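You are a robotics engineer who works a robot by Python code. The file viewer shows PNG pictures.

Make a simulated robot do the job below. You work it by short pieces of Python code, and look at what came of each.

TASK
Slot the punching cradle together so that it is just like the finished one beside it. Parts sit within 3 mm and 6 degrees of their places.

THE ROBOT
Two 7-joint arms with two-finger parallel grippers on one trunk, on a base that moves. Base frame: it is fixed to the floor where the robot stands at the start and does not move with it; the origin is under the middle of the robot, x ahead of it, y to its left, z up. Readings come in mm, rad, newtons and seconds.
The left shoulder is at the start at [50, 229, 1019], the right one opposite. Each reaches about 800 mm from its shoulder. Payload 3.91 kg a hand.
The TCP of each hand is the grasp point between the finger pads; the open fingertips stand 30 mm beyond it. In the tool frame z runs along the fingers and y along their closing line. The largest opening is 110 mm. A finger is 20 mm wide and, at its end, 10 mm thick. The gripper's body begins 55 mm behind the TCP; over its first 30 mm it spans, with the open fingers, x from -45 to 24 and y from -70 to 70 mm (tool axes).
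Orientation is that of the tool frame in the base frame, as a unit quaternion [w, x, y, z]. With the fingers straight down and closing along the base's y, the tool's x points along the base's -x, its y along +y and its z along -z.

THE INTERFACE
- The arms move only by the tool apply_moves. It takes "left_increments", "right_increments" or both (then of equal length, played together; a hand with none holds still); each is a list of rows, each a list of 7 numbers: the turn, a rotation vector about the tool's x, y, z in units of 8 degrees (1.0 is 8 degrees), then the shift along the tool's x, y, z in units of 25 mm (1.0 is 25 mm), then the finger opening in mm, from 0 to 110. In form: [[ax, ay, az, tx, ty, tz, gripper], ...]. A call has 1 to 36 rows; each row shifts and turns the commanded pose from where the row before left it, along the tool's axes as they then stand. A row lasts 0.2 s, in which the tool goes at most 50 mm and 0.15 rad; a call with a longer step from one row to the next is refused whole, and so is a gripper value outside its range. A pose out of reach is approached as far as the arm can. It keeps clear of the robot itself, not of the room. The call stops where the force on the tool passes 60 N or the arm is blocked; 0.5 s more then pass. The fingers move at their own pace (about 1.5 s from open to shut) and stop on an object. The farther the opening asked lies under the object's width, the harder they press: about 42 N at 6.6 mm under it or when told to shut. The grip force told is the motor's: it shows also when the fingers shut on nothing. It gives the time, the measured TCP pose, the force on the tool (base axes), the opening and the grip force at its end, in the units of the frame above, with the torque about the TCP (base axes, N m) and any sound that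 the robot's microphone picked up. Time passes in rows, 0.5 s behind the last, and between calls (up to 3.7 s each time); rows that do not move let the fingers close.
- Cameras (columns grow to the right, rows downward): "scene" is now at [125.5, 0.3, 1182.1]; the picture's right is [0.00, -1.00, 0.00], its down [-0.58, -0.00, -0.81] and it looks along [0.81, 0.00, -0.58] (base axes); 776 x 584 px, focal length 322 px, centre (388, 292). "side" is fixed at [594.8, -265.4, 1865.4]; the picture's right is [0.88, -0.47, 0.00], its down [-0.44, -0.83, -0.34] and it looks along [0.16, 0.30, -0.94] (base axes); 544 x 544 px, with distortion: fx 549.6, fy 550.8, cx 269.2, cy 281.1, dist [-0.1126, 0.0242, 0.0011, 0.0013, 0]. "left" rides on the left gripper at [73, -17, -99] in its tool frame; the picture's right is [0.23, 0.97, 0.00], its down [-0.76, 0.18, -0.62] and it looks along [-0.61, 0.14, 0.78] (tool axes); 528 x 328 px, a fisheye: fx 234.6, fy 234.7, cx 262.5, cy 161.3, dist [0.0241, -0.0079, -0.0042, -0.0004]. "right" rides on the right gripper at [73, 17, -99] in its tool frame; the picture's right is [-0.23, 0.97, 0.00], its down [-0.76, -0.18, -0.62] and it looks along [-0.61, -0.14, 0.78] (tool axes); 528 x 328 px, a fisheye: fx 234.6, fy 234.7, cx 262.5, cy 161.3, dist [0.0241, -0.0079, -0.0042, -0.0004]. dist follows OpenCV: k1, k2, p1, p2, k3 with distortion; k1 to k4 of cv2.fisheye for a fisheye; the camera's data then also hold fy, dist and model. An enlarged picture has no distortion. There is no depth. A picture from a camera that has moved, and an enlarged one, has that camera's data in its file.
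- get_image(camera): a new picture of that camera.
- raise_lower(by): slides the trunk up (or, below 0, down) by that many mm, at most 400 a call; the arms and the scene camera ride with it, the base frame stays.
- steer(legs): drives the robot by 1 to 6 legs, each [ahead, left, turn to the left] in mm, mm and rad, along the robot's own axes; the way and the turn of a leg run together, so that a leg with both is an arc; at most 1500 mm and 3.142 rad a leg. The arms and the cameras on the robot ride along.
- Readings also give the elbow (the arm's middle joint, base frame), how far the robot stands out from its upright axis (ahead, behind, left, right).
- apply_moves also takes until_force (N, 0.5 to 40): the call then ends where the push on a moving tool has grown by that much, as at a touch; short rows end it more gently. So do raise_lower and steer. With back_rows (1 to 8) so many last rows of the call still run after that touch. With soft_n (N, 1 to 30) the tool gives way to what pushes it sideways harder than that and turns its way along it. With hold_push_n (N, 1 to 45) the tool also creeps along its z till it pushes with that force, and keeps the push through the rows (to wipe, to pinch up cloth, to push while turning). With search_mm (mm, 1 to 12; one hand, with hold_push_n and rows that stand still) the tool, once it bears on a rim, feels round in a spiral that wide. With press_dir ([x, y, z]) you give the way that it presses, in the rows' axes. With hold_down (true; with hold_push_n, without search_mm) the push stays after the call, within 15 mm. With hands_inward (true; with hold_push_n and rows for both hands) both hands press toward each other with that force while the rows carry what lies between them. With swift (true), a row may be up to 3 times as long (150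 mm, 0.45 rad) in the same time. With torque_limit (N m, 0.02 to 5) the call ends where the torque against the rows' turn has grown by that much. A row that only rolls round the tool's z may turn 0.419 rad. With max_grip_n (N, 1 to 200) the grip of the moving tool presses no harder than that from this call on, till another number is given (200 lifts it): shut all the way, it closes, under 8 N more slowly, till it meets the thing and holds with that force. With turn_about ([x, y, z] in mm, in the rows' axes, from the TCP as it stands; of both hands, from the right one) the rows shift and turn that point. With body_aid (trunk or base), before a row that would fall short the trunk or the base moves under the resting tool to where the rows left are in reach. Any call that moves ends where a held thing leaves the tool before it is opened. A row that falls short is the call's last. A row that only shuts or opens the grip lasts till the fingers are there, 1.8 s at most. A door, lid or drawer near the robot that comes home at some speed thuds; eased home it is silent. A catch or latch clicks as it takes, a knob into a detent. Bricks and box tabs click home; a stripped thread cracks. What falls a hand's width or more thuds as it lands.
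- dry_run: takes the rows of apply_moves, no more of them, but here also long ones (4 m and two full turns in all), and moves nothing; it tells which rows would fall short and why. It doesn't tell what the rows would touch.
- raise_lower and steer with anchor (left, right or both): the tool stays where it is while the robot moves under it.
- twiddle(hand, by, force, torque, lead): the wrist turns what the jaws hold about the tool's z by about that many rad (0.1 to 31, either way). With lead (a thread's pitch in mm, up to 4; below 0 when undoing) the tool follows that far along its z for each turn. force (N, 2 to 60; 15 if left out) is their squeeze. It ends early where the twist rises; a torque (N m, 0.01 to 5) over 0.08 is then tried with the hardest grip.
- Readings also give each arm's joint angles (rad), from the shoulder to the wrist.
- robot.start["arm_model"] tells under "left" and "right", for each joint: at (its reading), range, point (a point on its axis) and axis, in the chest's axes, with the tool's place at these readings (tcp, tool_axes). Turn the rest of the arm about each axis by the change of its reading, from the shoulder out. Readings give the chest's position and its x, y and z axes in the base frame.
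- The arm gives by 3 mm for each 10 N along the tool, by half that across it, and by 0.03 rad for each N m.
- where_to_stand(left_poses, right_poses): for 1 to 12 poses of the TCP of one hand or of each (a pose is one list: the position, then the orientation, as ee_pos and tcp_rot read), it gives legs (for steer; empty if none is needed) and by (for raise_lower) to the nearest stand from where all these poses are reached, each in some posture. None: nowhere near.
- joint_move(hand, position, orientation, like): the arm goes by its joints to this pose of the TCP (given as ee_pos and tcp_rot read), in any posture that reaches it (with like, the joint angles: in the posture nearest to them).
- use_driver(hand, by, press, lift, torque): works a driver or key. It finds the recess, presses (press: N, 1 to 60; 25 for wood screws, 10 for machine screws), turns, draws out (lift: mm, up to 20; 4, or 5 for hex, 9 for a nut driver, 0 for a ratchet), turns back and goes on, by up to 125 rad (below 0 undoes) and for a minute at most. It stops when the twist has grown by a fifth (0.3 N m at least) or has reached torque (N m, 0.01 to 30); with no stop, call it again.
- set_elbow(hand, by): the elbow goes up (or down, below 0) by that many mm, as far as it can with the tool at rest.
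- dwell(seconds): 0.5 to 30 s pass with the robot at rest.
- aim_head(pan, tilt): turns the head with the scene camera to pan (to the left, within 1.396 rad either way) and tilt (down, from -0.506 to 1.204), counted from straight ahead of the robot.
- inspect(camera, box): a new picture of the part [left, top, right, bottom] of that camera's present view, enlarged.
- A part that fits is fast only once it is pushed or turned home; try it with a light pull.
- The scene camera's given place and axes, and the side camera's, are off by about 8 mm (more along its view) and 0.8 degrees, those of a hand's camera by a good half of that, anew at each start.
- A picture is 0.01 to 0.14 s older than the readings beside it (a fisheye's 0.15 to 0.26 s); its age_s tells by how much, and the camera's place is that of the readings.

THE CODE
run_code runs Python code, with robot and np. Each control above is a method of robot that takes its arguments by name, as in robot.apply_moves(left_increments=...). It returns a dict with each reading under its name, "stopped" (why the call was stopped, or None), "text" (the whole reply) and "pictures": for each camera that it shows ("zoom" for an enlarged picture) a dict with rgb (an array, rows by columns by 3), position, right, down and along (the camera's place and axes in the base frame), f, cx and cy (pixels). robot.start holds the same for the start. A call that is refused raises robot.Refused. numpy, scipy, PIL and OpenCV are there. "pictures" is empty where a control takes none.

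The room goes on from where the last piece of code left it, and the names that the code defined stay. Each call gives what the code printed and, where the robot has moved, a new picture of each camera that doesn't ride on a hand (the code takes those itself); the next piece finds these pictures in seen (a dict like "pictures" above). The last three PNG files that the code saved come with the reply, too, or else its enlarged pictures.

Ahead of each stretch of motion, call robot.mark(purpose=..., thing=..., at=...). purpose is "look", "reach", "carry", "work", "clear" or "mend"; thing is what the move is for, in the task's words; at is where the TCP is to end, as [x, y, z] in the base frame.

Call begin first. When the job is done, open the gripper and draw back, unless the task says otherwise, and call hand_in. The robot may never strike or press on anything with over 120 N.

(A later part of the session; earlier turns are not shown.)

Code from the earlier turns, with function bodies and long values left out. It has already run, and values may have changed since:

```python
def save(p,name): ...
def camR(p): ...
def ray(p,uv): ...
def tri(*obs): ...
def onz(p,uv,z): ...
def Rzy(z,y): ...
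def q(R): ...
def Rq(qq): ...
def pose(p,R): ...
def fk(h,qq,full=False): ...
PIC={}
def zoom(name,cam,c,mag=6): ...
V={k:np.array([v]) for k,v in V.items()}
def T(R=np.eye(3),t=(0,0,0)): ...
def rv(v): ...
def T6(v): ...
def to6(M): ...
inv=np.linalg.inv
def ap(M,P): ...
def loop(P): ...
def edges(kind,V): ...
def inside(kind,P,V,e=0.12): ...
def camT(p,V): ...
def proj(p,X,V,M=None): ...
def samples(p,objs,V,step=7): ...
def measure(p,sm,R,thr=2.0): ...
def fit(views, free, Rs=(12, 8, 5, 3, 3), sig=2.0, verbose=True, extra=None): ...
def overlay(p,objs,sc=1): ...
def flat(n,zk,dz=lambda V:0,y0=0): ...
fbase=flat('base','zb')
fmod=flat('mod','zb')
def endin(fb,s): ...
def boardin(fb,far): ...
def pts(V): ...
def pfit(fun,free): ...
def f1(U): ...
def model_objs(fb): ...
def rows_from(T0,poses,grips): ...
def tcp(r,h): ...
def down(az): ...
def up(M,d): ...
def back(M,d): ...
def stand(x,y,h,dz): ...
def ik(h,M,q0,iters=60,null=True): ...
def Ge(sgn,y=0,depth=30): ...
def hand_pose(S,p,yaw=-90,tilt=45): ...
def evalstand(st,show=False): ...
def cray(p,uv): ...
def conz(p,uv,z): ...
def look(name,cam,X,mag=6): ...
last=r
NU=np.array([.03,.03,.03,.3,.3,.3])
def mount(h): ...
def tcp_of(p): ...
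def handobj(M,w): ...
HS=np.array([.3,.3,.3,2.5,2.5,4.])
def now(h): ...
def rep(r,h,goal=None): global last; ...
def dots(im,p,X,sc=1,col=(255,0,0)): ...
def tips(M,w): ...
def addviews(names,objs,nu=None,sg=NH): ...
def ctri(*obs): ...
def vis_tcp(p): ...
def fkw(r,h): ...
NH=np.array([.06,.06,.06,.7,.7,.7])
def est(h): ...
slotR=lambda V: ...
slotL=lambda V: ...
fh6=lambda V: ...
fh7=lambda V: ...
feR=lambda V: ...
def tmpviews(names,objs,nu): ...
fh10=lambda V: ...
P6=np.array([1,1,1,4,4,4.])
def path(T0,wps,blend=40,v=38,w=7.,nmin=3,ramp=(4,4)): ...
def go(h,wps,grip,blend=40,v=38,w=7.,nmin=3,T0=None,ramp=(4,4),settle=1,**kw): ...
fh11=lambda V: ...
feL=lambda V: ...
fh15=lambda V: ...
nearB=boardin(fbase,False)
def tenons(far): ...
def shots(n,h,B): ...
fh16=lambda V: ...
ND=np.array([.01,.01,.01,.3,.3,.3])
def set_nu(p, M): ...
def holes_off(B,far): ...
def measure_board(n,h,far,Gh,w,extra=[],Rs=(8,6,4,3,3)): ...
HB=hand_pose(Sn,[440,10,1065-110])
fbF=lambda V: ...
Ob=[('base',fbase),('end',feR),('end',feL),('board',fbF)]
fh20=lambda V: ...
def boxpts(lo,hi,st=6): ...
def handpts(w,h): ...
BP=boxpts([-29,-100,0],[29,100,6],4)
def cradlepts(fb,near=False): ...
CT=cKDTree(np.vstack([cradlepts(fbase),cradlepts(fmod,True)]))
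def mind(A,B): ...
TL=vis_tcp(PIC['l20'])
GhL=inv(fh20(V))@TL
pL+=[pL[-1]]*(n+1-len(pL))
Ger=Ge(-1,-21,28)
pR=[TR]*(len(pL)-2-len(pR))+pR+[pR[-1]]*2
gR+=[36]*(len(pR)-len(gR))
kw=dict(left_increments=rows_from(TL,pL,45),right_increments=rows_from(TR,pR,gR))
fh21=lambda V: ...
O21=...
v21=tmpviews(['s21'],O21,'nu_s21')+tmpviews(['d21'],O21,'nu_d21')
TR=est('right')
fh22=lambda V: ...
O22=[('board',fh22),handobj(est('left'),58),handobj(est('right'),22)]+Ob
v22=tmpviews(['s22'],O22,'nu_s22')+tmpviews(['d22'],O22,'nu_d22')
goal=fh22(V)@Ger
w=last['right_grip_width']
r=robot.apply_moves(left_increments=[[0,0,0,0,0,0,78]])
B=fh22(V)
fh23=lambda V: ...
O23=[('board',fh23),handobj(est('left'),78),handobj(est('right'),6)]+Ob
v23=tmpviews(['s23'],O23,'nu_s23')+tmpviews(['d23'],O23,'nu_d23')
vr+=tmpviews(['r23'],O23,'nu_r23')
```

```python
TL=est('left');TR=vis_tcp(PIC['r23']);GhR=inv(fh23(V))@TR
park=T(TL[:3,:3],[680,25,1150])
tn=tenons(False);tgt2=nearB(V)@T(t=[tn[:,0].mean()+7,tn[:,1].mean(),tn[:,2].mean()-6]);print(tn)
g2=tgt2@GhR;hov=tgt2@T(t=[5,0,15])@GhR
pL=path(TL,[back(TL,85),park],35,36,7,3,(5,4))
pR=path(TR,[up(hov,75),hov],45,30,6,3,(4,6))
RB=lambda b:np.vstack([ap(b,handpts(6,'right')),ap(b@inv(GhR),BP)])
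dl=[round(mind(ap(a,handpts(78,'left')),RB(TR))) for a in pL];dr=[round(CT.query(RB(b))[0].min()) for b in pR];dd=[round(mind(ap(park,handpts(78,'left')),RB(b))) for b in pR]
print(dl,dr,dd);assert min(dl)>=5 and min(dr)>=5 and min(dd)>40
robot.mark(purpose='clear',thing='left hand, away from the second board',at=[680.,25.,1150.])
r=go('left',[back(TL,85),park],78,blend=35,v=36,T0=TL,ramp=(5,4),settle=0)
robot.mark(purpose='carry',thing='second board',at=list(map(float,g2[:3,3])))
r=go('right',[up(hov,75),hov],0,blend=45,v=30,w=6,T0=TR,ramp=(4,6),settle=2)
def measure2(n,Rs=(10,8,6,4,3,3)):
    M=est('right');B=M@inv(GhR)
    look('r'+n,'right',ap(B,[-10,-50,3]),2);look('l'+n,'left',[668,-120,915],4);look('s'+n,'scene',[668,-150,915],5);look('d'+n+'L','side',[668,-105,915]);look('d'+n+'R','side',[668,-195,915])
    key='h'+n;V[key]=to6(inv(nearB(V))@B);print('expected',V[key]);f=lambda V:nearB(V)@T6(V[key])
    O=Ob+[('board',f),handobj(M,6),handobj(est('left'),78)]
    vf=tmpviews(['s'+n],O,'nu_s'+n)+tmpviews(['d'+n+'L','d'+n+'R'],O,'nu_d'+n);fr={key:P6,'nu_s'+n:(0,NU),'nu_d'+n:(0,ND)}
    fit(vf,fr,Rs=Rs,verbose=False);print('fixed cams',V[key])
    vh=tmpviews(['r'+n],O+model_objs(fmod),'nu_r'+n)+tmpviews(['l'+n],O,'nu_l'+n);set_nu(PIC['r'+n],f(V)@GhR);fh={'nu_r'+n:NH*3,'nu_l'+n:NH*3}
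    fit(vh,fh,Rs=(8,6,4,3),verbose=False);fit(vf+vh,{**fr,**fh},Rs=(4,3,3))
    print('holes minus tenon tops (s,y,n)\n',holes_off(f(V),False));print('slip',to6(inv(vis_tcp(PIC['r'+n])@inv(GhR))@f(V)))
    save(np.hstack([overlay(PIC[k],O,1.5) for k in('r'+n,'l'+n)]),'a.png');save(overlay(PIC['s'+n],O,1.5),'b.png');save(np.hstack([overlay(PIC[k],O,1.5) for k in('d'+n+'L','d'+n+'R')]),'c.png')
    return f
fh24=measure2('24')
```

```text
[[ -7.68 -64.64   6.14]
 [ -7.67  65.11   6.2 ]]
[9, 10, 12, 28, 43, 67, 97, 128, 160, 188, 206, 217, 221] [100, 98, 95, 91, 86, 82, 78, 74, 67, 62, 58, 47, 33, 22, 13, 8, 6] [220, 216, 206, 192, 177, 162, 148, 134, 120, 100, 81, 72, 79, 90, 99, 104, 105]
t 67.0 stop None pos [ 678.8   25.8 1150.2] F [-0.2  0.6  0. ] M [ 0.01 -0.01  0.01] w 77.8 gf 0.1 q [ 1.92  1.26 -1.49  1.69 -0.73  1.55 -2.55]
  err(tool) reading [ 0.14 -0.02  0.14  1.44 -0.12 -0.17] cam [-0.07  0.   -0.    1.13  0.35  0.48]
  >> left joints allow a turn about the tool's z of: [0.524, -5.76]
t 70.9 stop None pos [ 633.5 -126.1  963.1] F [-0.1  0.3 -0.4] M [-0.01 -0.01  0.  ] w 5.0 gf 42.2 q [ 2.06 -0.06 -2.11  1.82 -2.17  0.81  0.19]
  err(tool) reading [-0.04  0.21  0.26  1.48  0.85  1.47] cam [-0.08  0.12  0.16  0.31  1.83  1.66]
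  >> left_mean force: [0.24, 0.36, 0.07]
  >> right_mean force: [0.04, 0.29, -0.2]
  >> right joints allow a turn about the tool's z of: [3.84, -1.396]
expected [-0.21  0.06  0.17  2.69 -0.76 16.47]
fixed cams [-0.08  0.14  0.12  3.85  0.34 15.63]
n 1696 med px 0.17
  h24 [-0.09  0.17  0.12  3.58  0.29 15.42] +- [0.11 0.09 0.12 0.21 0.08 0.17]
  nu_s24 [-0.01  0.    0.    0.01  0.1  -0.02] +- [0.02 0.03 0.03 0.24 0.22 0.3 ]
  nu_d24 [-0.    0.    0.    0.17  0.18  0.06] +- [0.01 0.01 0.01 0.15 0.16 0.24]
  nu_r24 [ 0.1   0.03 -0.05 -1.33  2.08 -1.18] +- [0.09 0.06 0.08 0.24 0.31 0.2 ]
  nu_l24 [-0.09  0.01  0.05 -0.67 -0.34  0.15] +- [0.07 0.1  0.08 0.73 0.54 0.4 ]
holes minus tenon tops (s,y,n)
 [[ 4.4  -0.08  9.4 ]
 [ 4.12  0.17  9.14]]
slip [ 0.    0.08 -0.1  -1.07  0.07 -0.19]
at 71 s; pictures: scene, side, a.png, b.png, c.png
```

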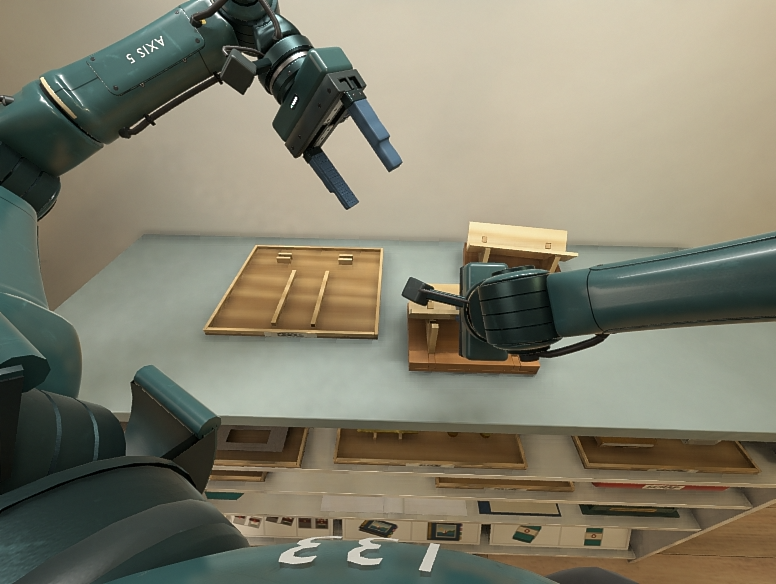

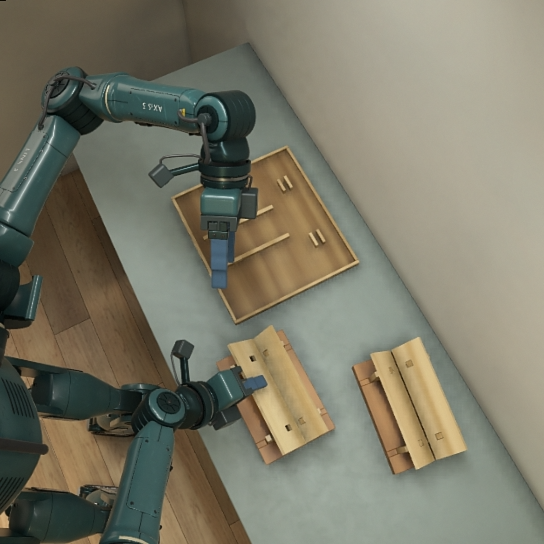

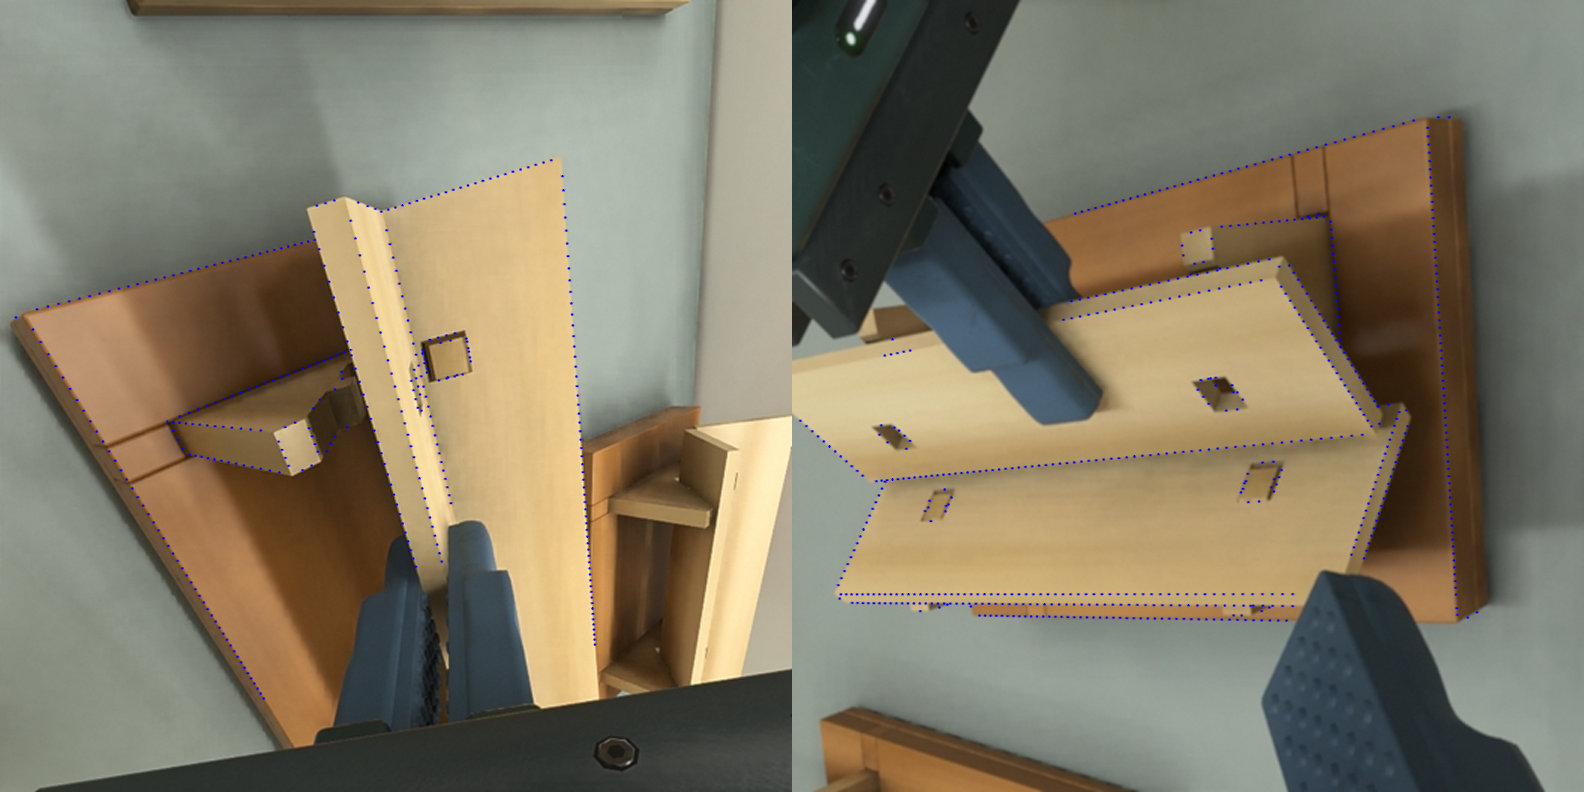

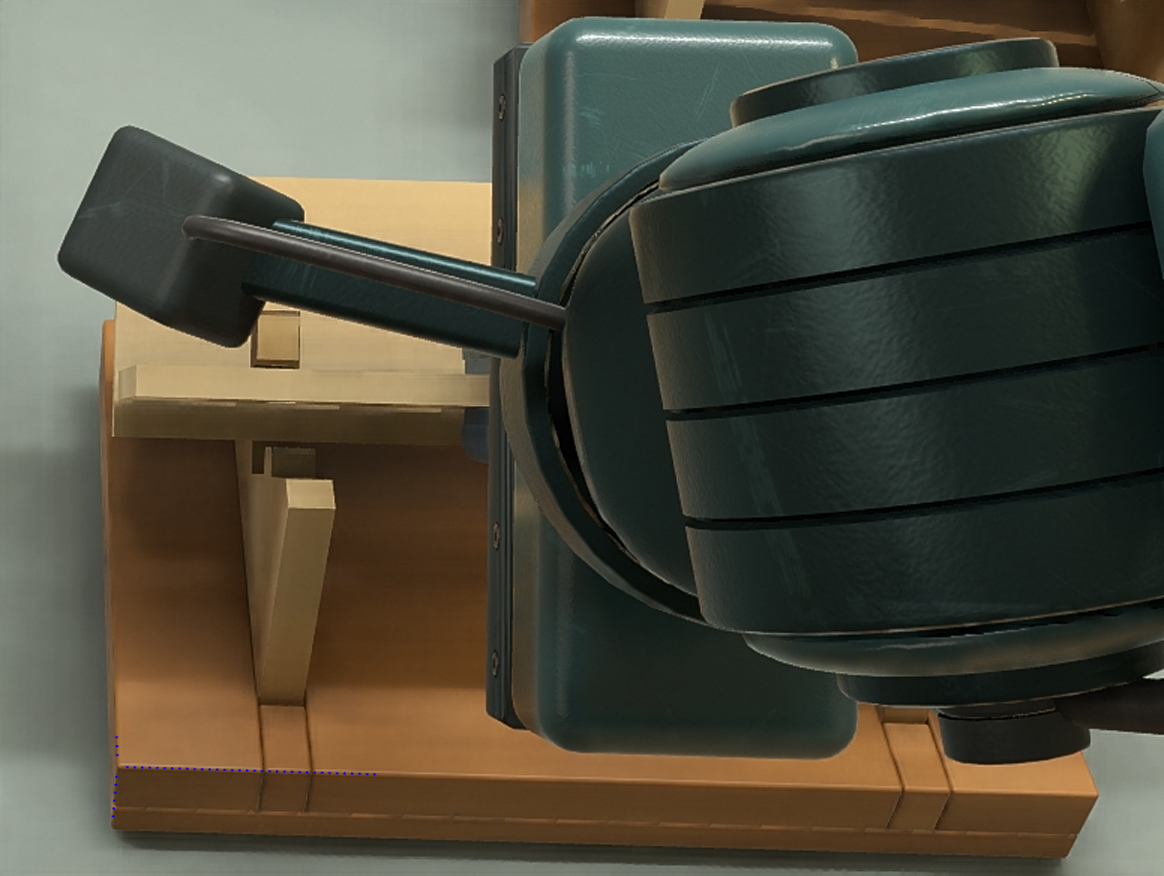

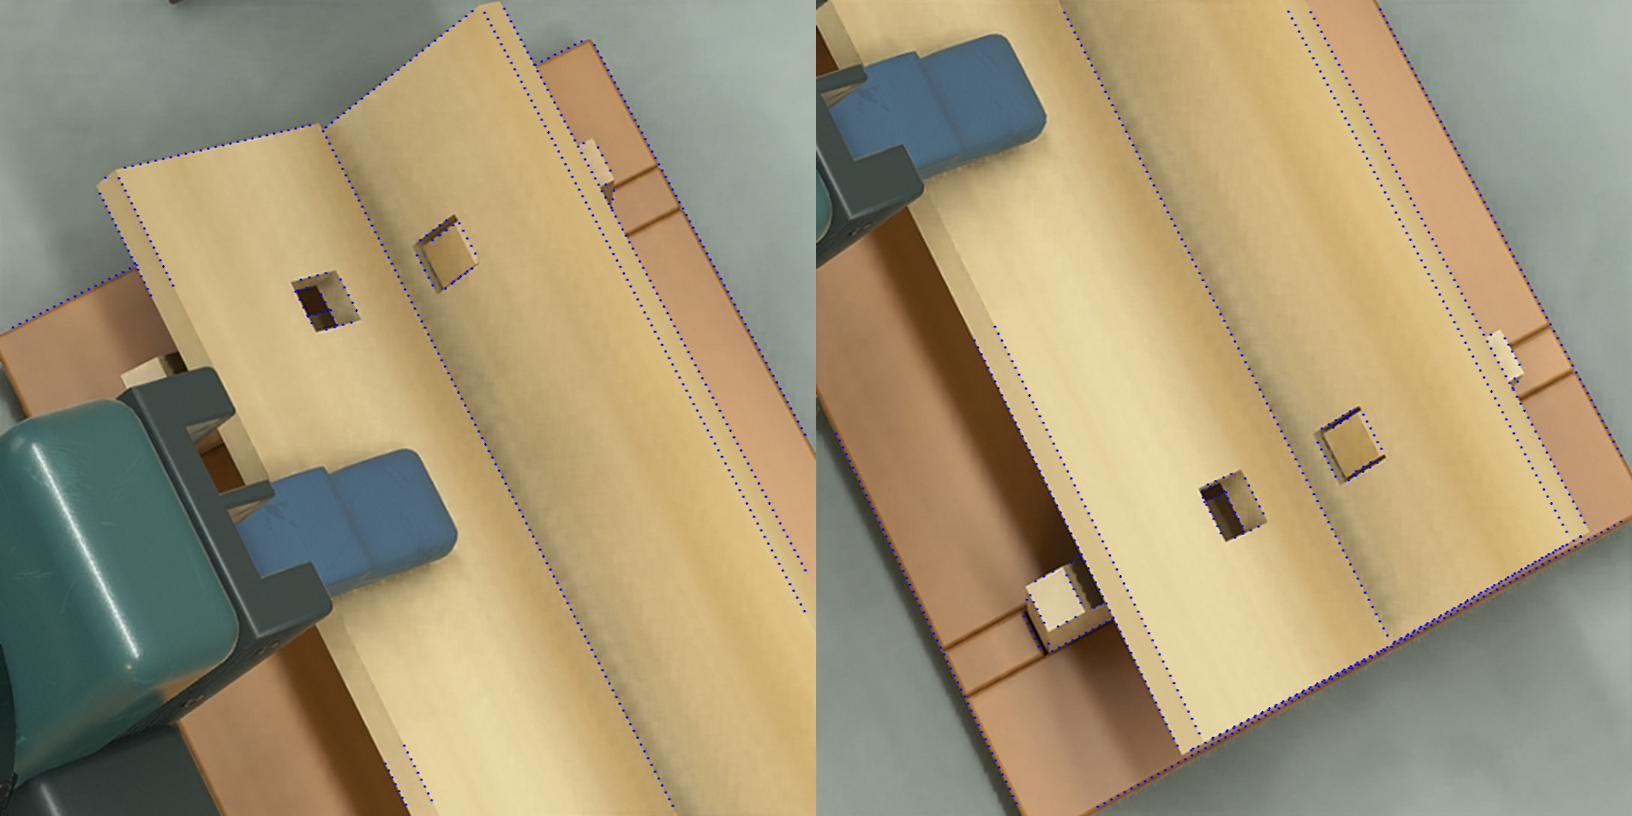

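```python
T0=vis_tcp(PIC['r24']);B0=fh24(V);GhR=inv(B0)@T0
ps=[B0@T(t=[-4.0*a,0,-7.2*b])@GhR for a,b in((.35,.2),(.8,.55),(1,.85),(1,1),(1,1))]
r=robot.apply_moves(right_increments=rows_from(T0,ps,0),until_force=4);rep(r,'right',ps[-1])
fh25=measure2('25')
```

```text
t 72.3 stop None pos [ 630.7 -128.1  955. ] F [ 0.2  0.3 -0.3] M [0.   0.03 0.02] w 5.0 gf 42.3 q [ 2.06 -0.07 -2.13  1.83 -2.2   0.81  0.22]
  err(tool) reading [ 0.05 -0.16  0.1  -0.5  -0.06  1.64] cam [ 0.02 -0.05 -0.02 -0.02  0.64  1.23]
  >> right joints allow a turn about the tool's z of: [3.84, -1.396]
expected [-0.14  0.14  0.01 -1.83  0.58  8.49]
fixed cams [-0.09  0.19  0.09  0.15  1.28  8.85]
n 1584 med px 0.16
  h25 [-0.08  0.2   0.07 -0.02  1.28  8.7 ] +- [0.1  0.09 0.12 0.2  0.08 0.17]
  nu_s25 [-0.  0. -0.  0.  0. -0.] +- [0.03 0.03 0.03 0.27 0.3  0.3 ]
  nu_d25 [-0.    0.    0.    0.17  0.19  0.09] +- [0.01 0.01 0.01 0.15 0.16 0.24]
  nu_r25 [-0.01 -0.02 -0.02  0.11  1.87 -0.63] +- [0.09 0.06 0.09 0.24 0.3  0.2 ]
  nu_l25 [-0.06  0.01  0.03 -0.48 -0.22  0.29] +- [0.08 0.1  0.08 0.74 0.56 0.4 ]
holes minus tenon tops (s,y,n)
 [[0.74 0.92 2.68]
 [0.56 1.17 2.44]]
slip [-0.01  0.08  0.01 -0.04 -0.12  0.02]
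at 72 s; pictures: scene, side, a.png, b.png, c.png
```

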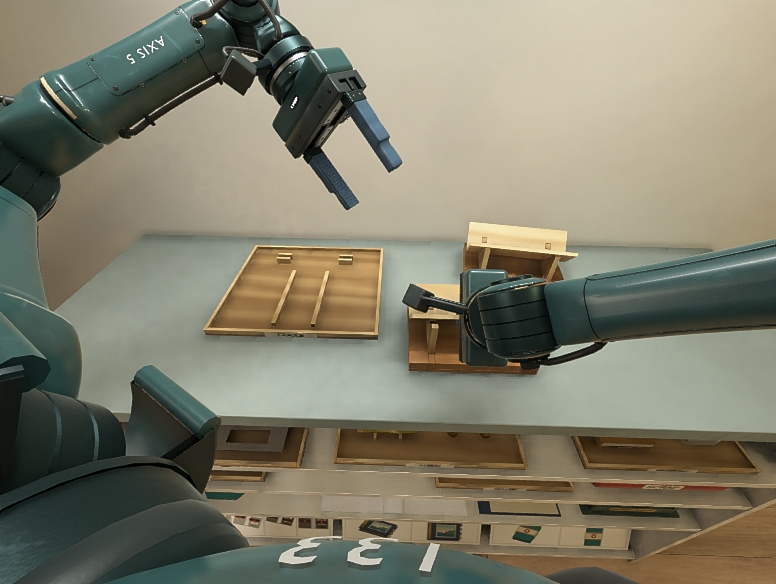

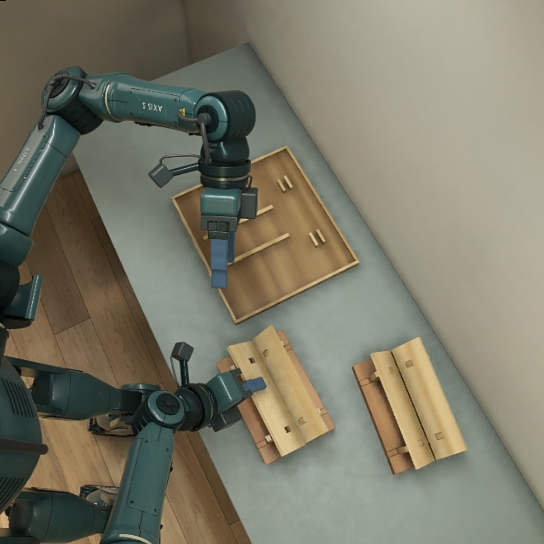

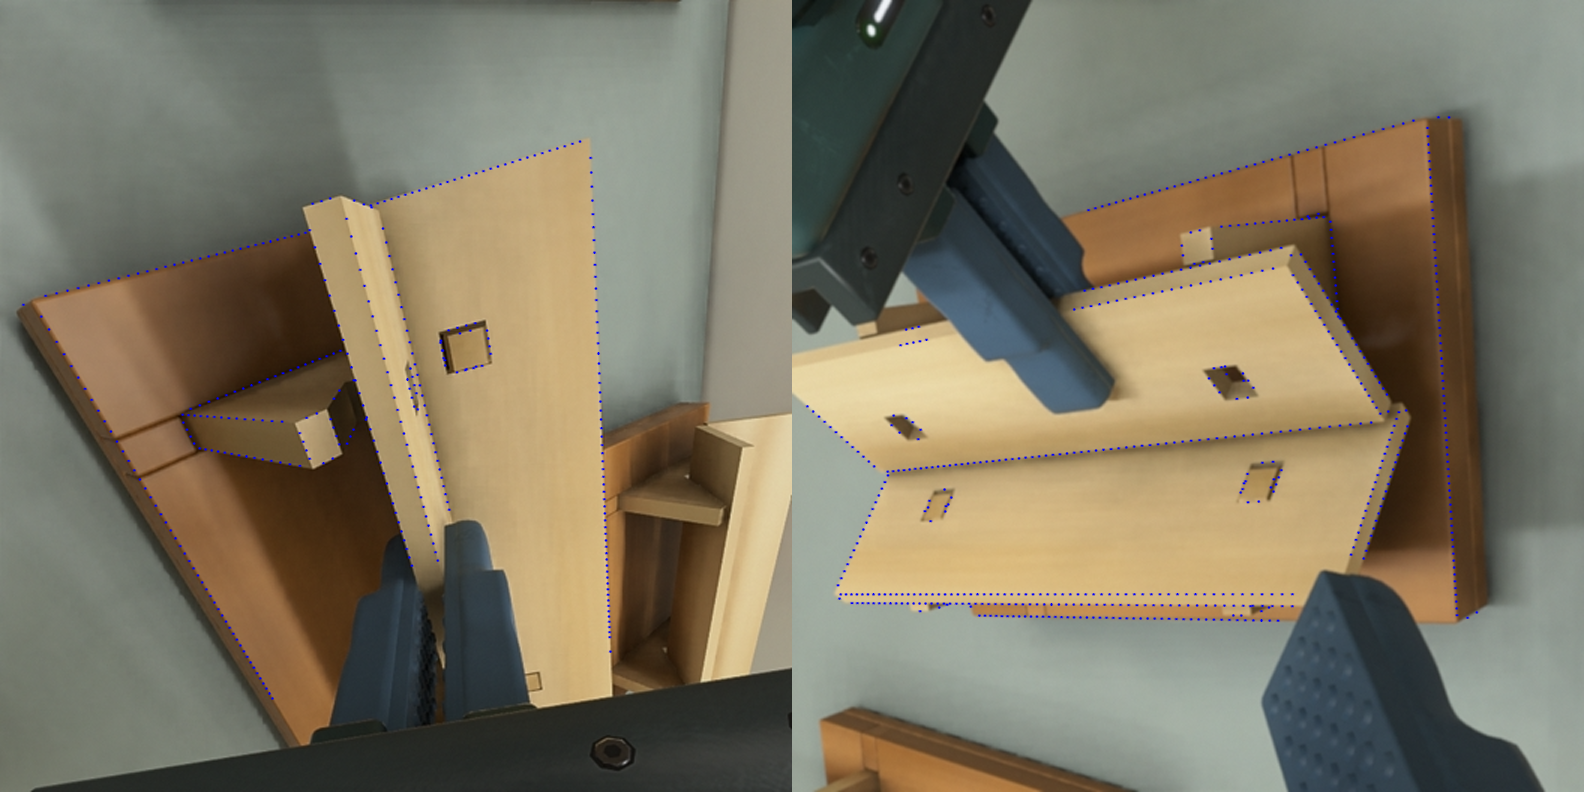

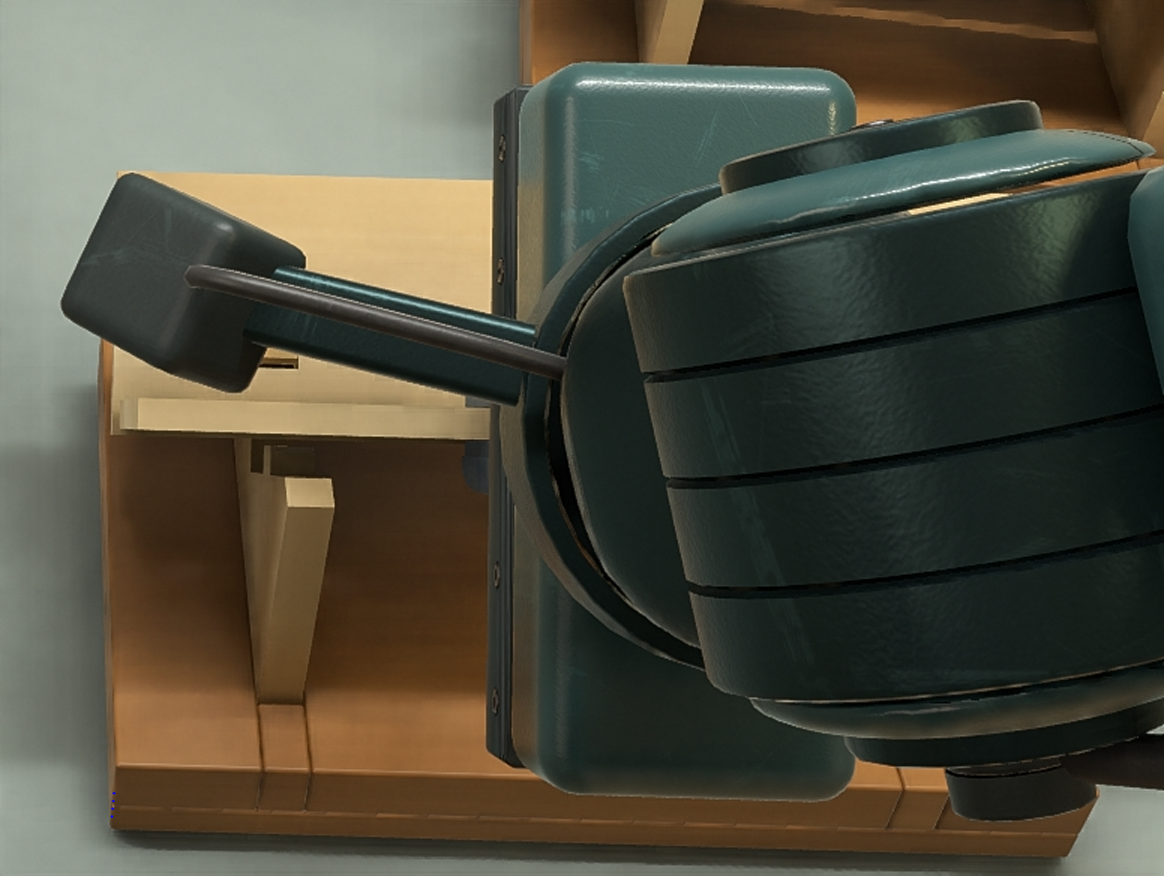

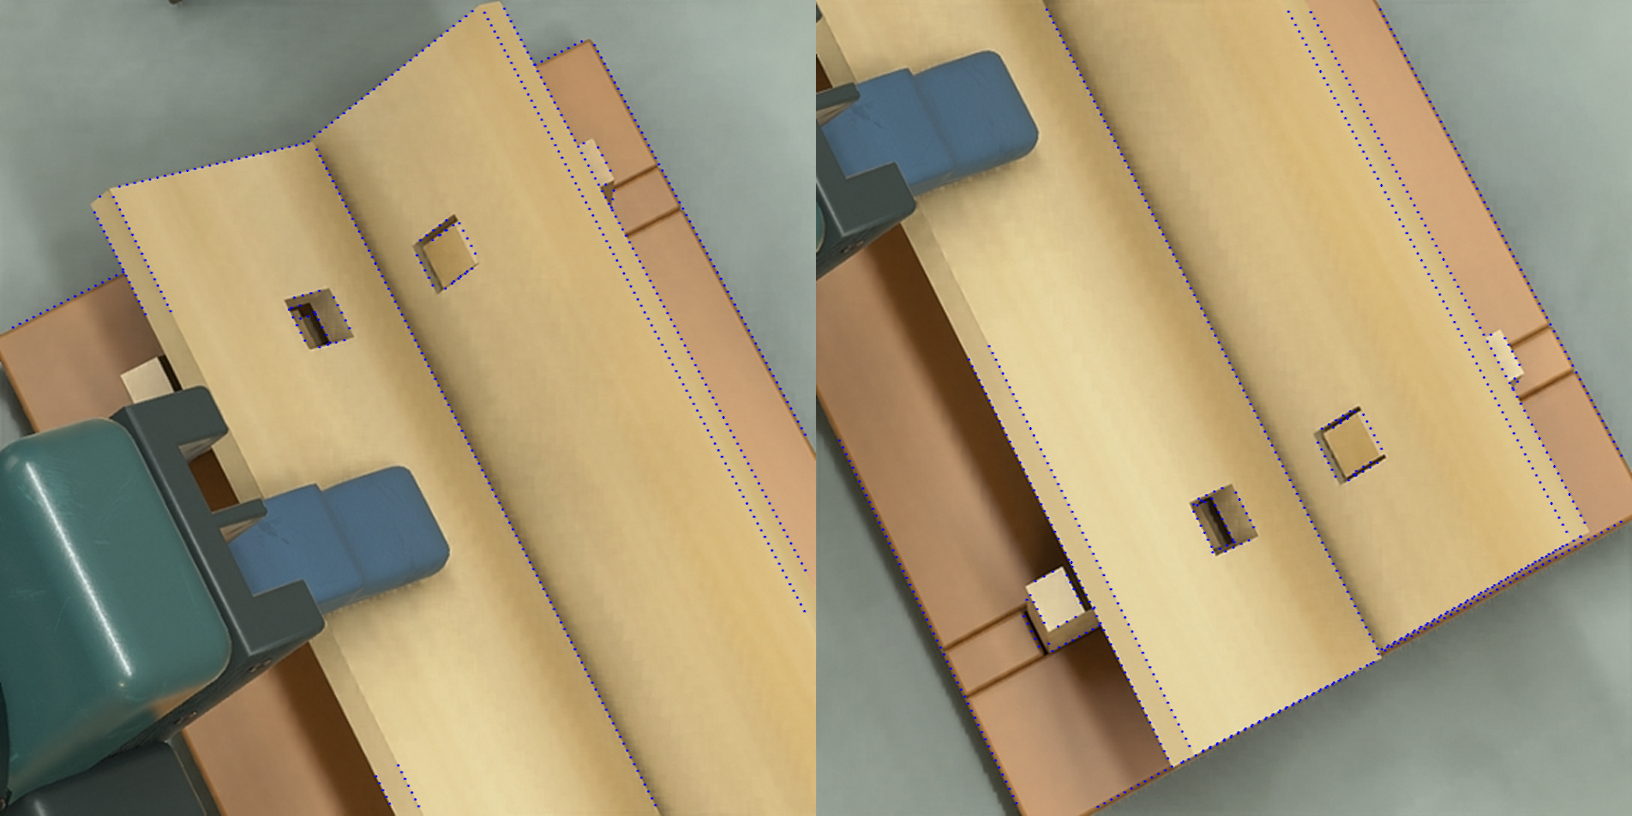

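```python
T0=vis_tcp(PIC['r25']);B0=fh25(V);GhR=inv(B0)@T0
ps=[B0@T(t=[-.4*a,-1.05*a,-1.5*b])@GhR for a,b in((.6,.5),(1,1),(1,1))]
r=robot.apply_moves(right_increments=rows_from(T0,ps,0),until_force=4);rep(r,'right',ps[-1])
fh26=measure2('26')
```

```text
t 73.2 stop None pos [ 630.8 -127.1  955.4] F [-0.6 -0.9  0. ] M [0.02 0.05 0.  ] w 5.0 gf 42.2 q [ 2.06 -0.07 -2.13  1.83 -2.2   0.81  0.23]
  err(tool) reading [-0.07  0.03  0.01  0.56  1.31  1.45] cam [-0.08 -0.02  0.05  1.59  1.18  1.01]
  >> right joints allow a turn about the tool's z of: [3.84, -1.222]
expected [-0.11  0.28  0.08 -1.66 -0.85  8.48]
fixed cams [-0.04  0.2   0.12  0.23 -0.38  8.32]
n 1595 med px 0.24
  h26 [-0.08  0.23  0.19 -0.27 -0.45  7.79] +- [0.11 0.09 0.12 0.21 0.08 0.17]
  nu_s26 [-0.    0.   -0.    0.04  0.   -0.  ] +- [0.03 0.03 0.03 0.27 0.3  0.3 ]
  nu_d26 [-0.    0.   -0.    0.14  0.21  0.02] +- [0.01 0.01 0.01 0.15 0.16 0.24]
  nu_r26 [ 0.02 -0.05 -0.12 -0.24  1.76 -1.2 ] +- [0.1  0.06 0.09 0.25 0.32 0.21]
  nu_l26 [ 0.11  0.01 -0.12 -0.24  1.15  0.87] +- [0.08 0.1  0.09 0.77 0.59 0.43]
holes minus tenon tops (s,y,n)
 [[ 0.63 -0.83  1.76]
 [ 0.19 -0.58  1.53]]
slip [-0.02  0.05  0.09 -0.84  0.41 -0.1 ]
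at 73 s; pictures: scene, side, a.png, b.png, c.png
```

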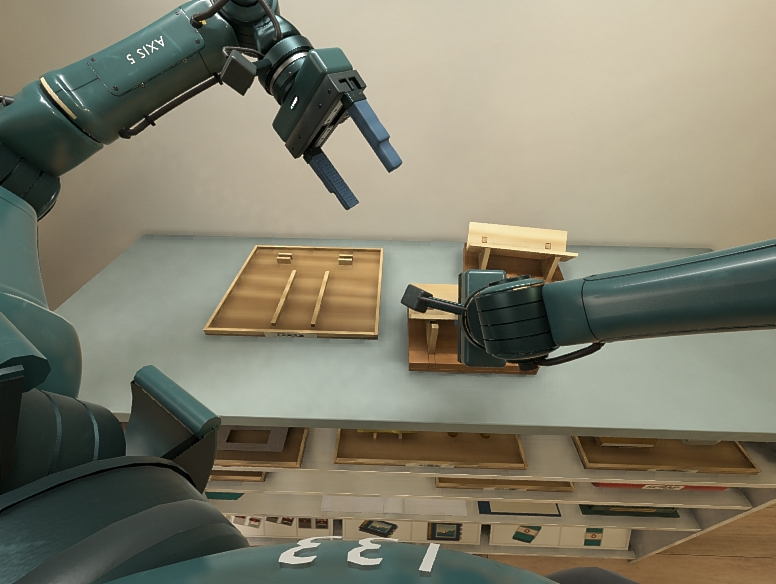

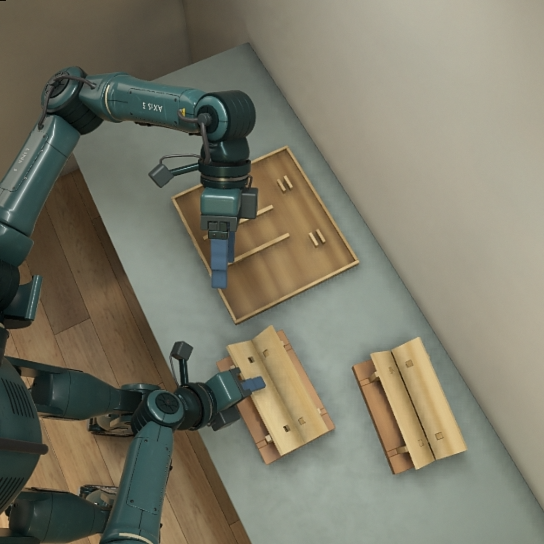

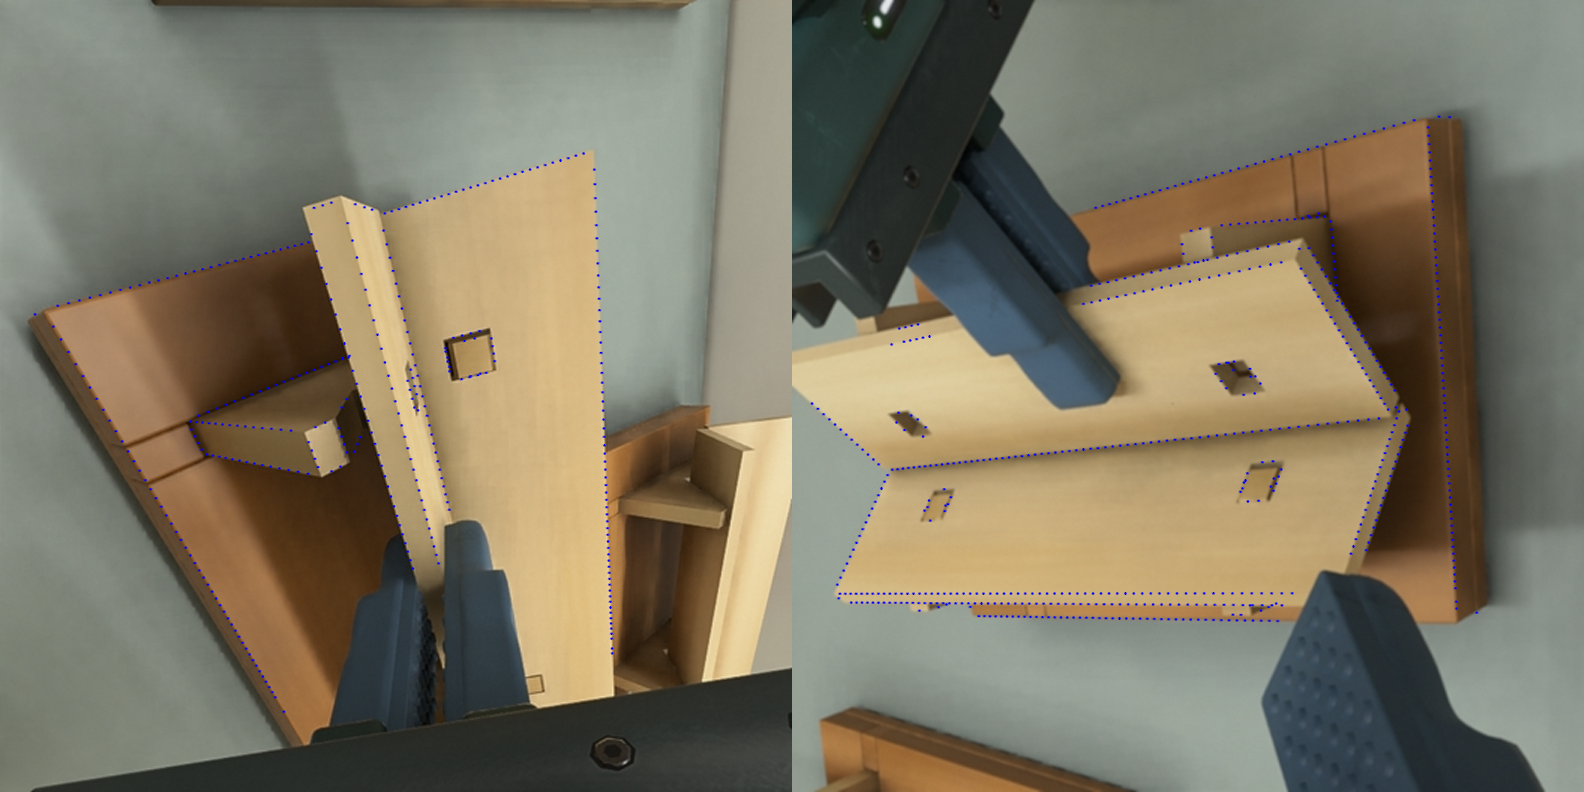

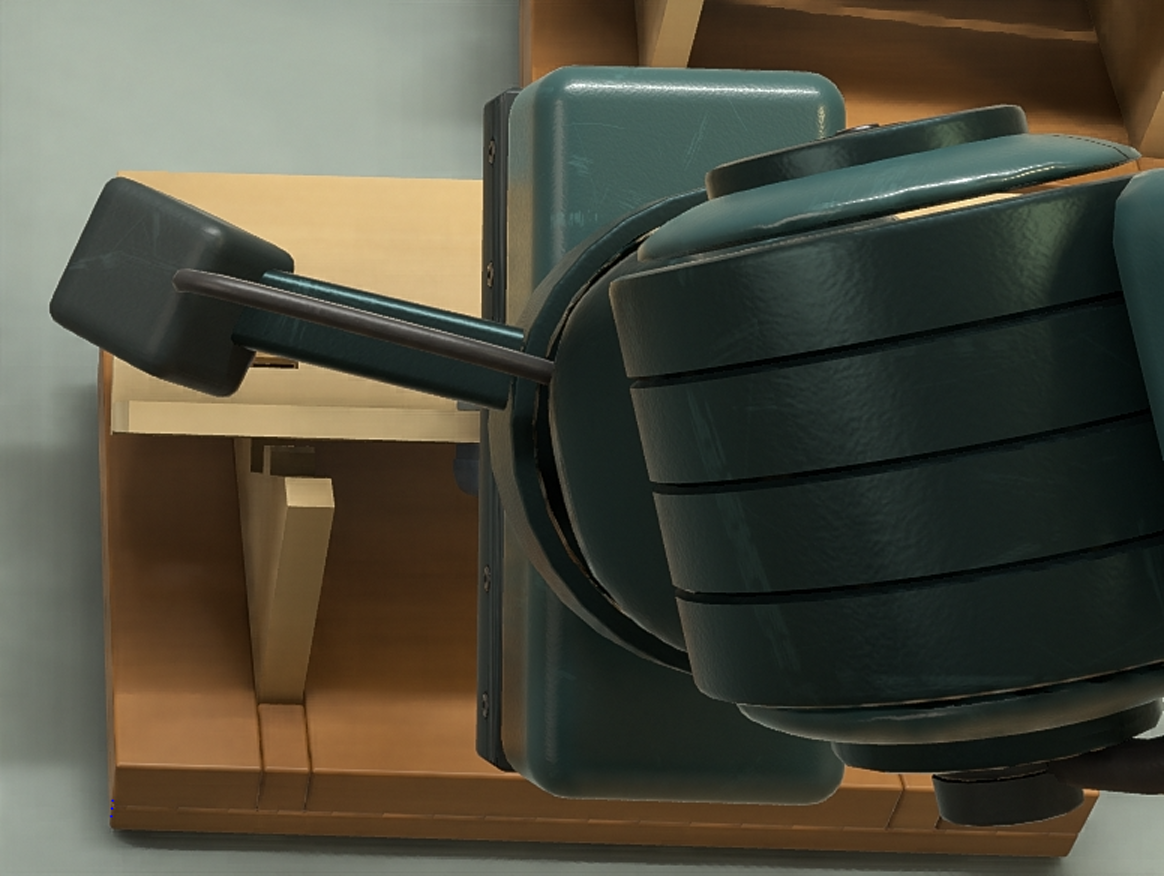

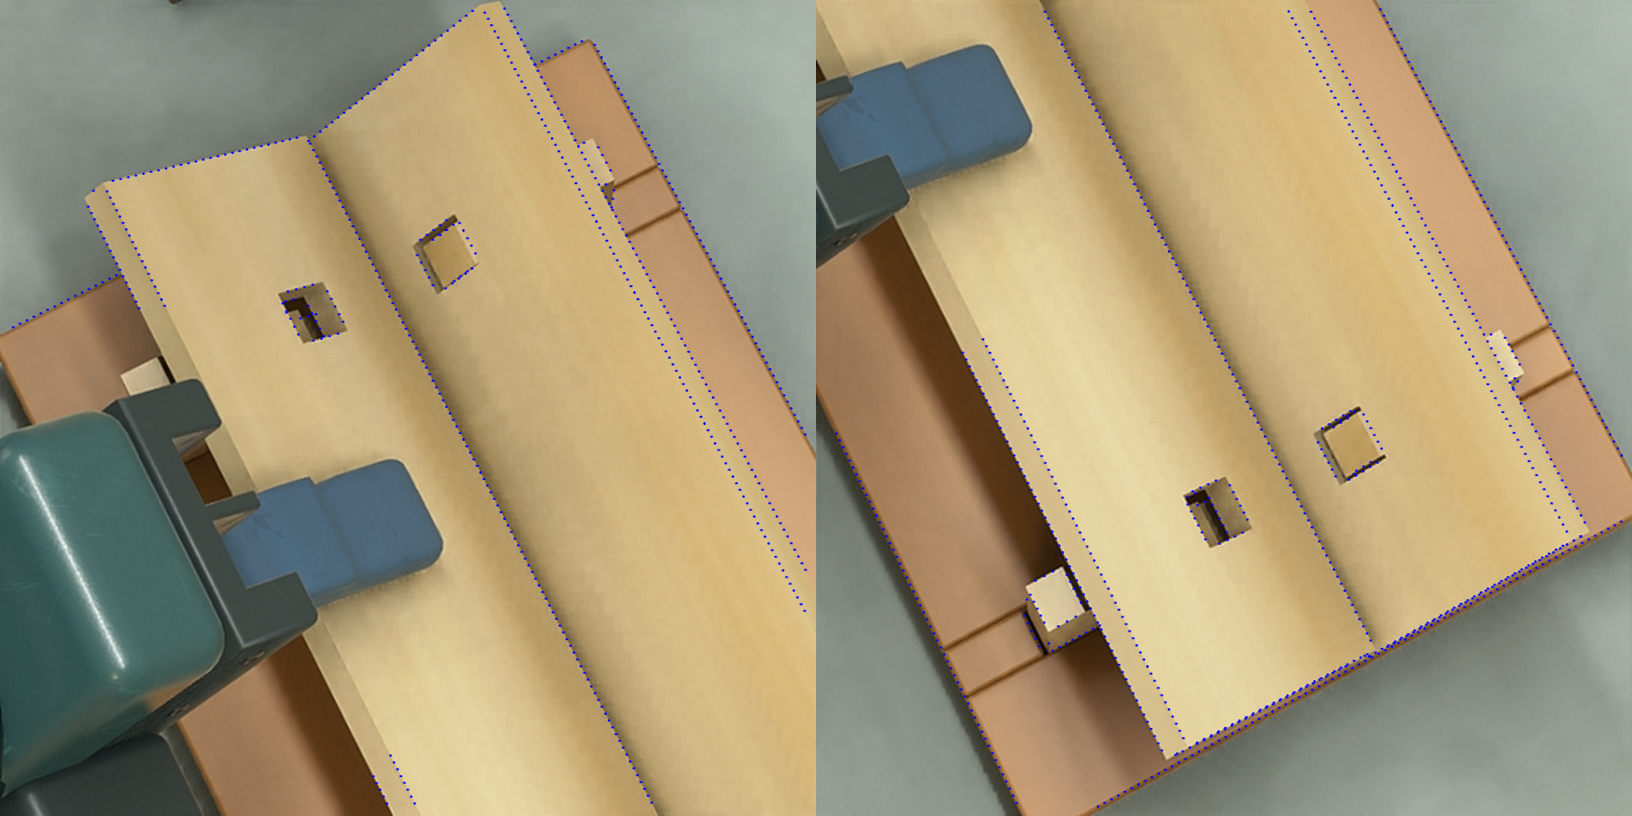

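```python
T0=vis_tcp(PIC['r26']);B0=fh26(V);GhR=inv(B0)@T0
robot.mark(purpose='work',thing='second board onto its tenons',at=list(map(float,(tgt2@GhR)[:3,3])))
ps=[B0@T(t=[-.2,.35,-d])@GhR for d in(1.0,2.2,3.6,5.1,6.6,7.8,8.8,9.5,9.5)]
r=robot.apply_moves(right_increments=rows_from(T0,ps,0),until_force=4.5);rep(r,'right',tgt2@GhR)
fh27=measure2('27')
```

```text
t 75.5 stop None pos [ 624.8 -127.   949. ] F [2.5 0.5 1.9] M [-0.06 -0.08  0.04] w 5.0 gf 42.2 q [ 2.05 -0.06 -2.13  1.86 -2.24  0.83  0.26]
  err(tool) reading [-0.61  0.12  0.08  0.02 -0.62  2.24] cam [-0.48  0.03  0.08  0.94 -0.06  0.92]
  >> right joints allow a turn about the tool's z of: [3.84, -1.222]
expected [-0.08  0.55  0.08 -2.32 -0.3   0.1 ]
fixed cams [ 0.22  3.51 -0.14 -1.47  0.26  0.98]
n 1695 med px 0.37
  h27 [ 0.02  3.67  0.08 -2.04  0.17  0.45] +- [0.13 0.11 0.14 0.24 0.09 0.21]
  nu_s27 [0. 0. 0. 0. 0. 0.] +- [0.03 0.03 0.03 0.3  0.3  0.3 ]
  nu_d27 [ 0.    0.01  0.    0.57 -0.18  0.04] +- [0.01 0.01 0.01 0.15 0.16 0.25]
  nu_r27 [ 0.45  2.12  1.57 -6.99 -1.88  5.66] +- [0.12 0.09 0.1  0.33 0.35 0.21]
  nu_l27 [ 0.2  -0.03 -0.21  0.21  2.22  0.81] +- [0.08 0.11 0.09 0.8  0.64 0.44]
holes minus tenon tops (s,y,n)
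 [[-1.26 -0.19 -5.27]
 [-1.44  0.05 -5.28]]
slip [0.02 0.52 0.19 5.74 0.13 1.33]
at 75 s; pictures: scene, side, a.png, b.png, c.png
```

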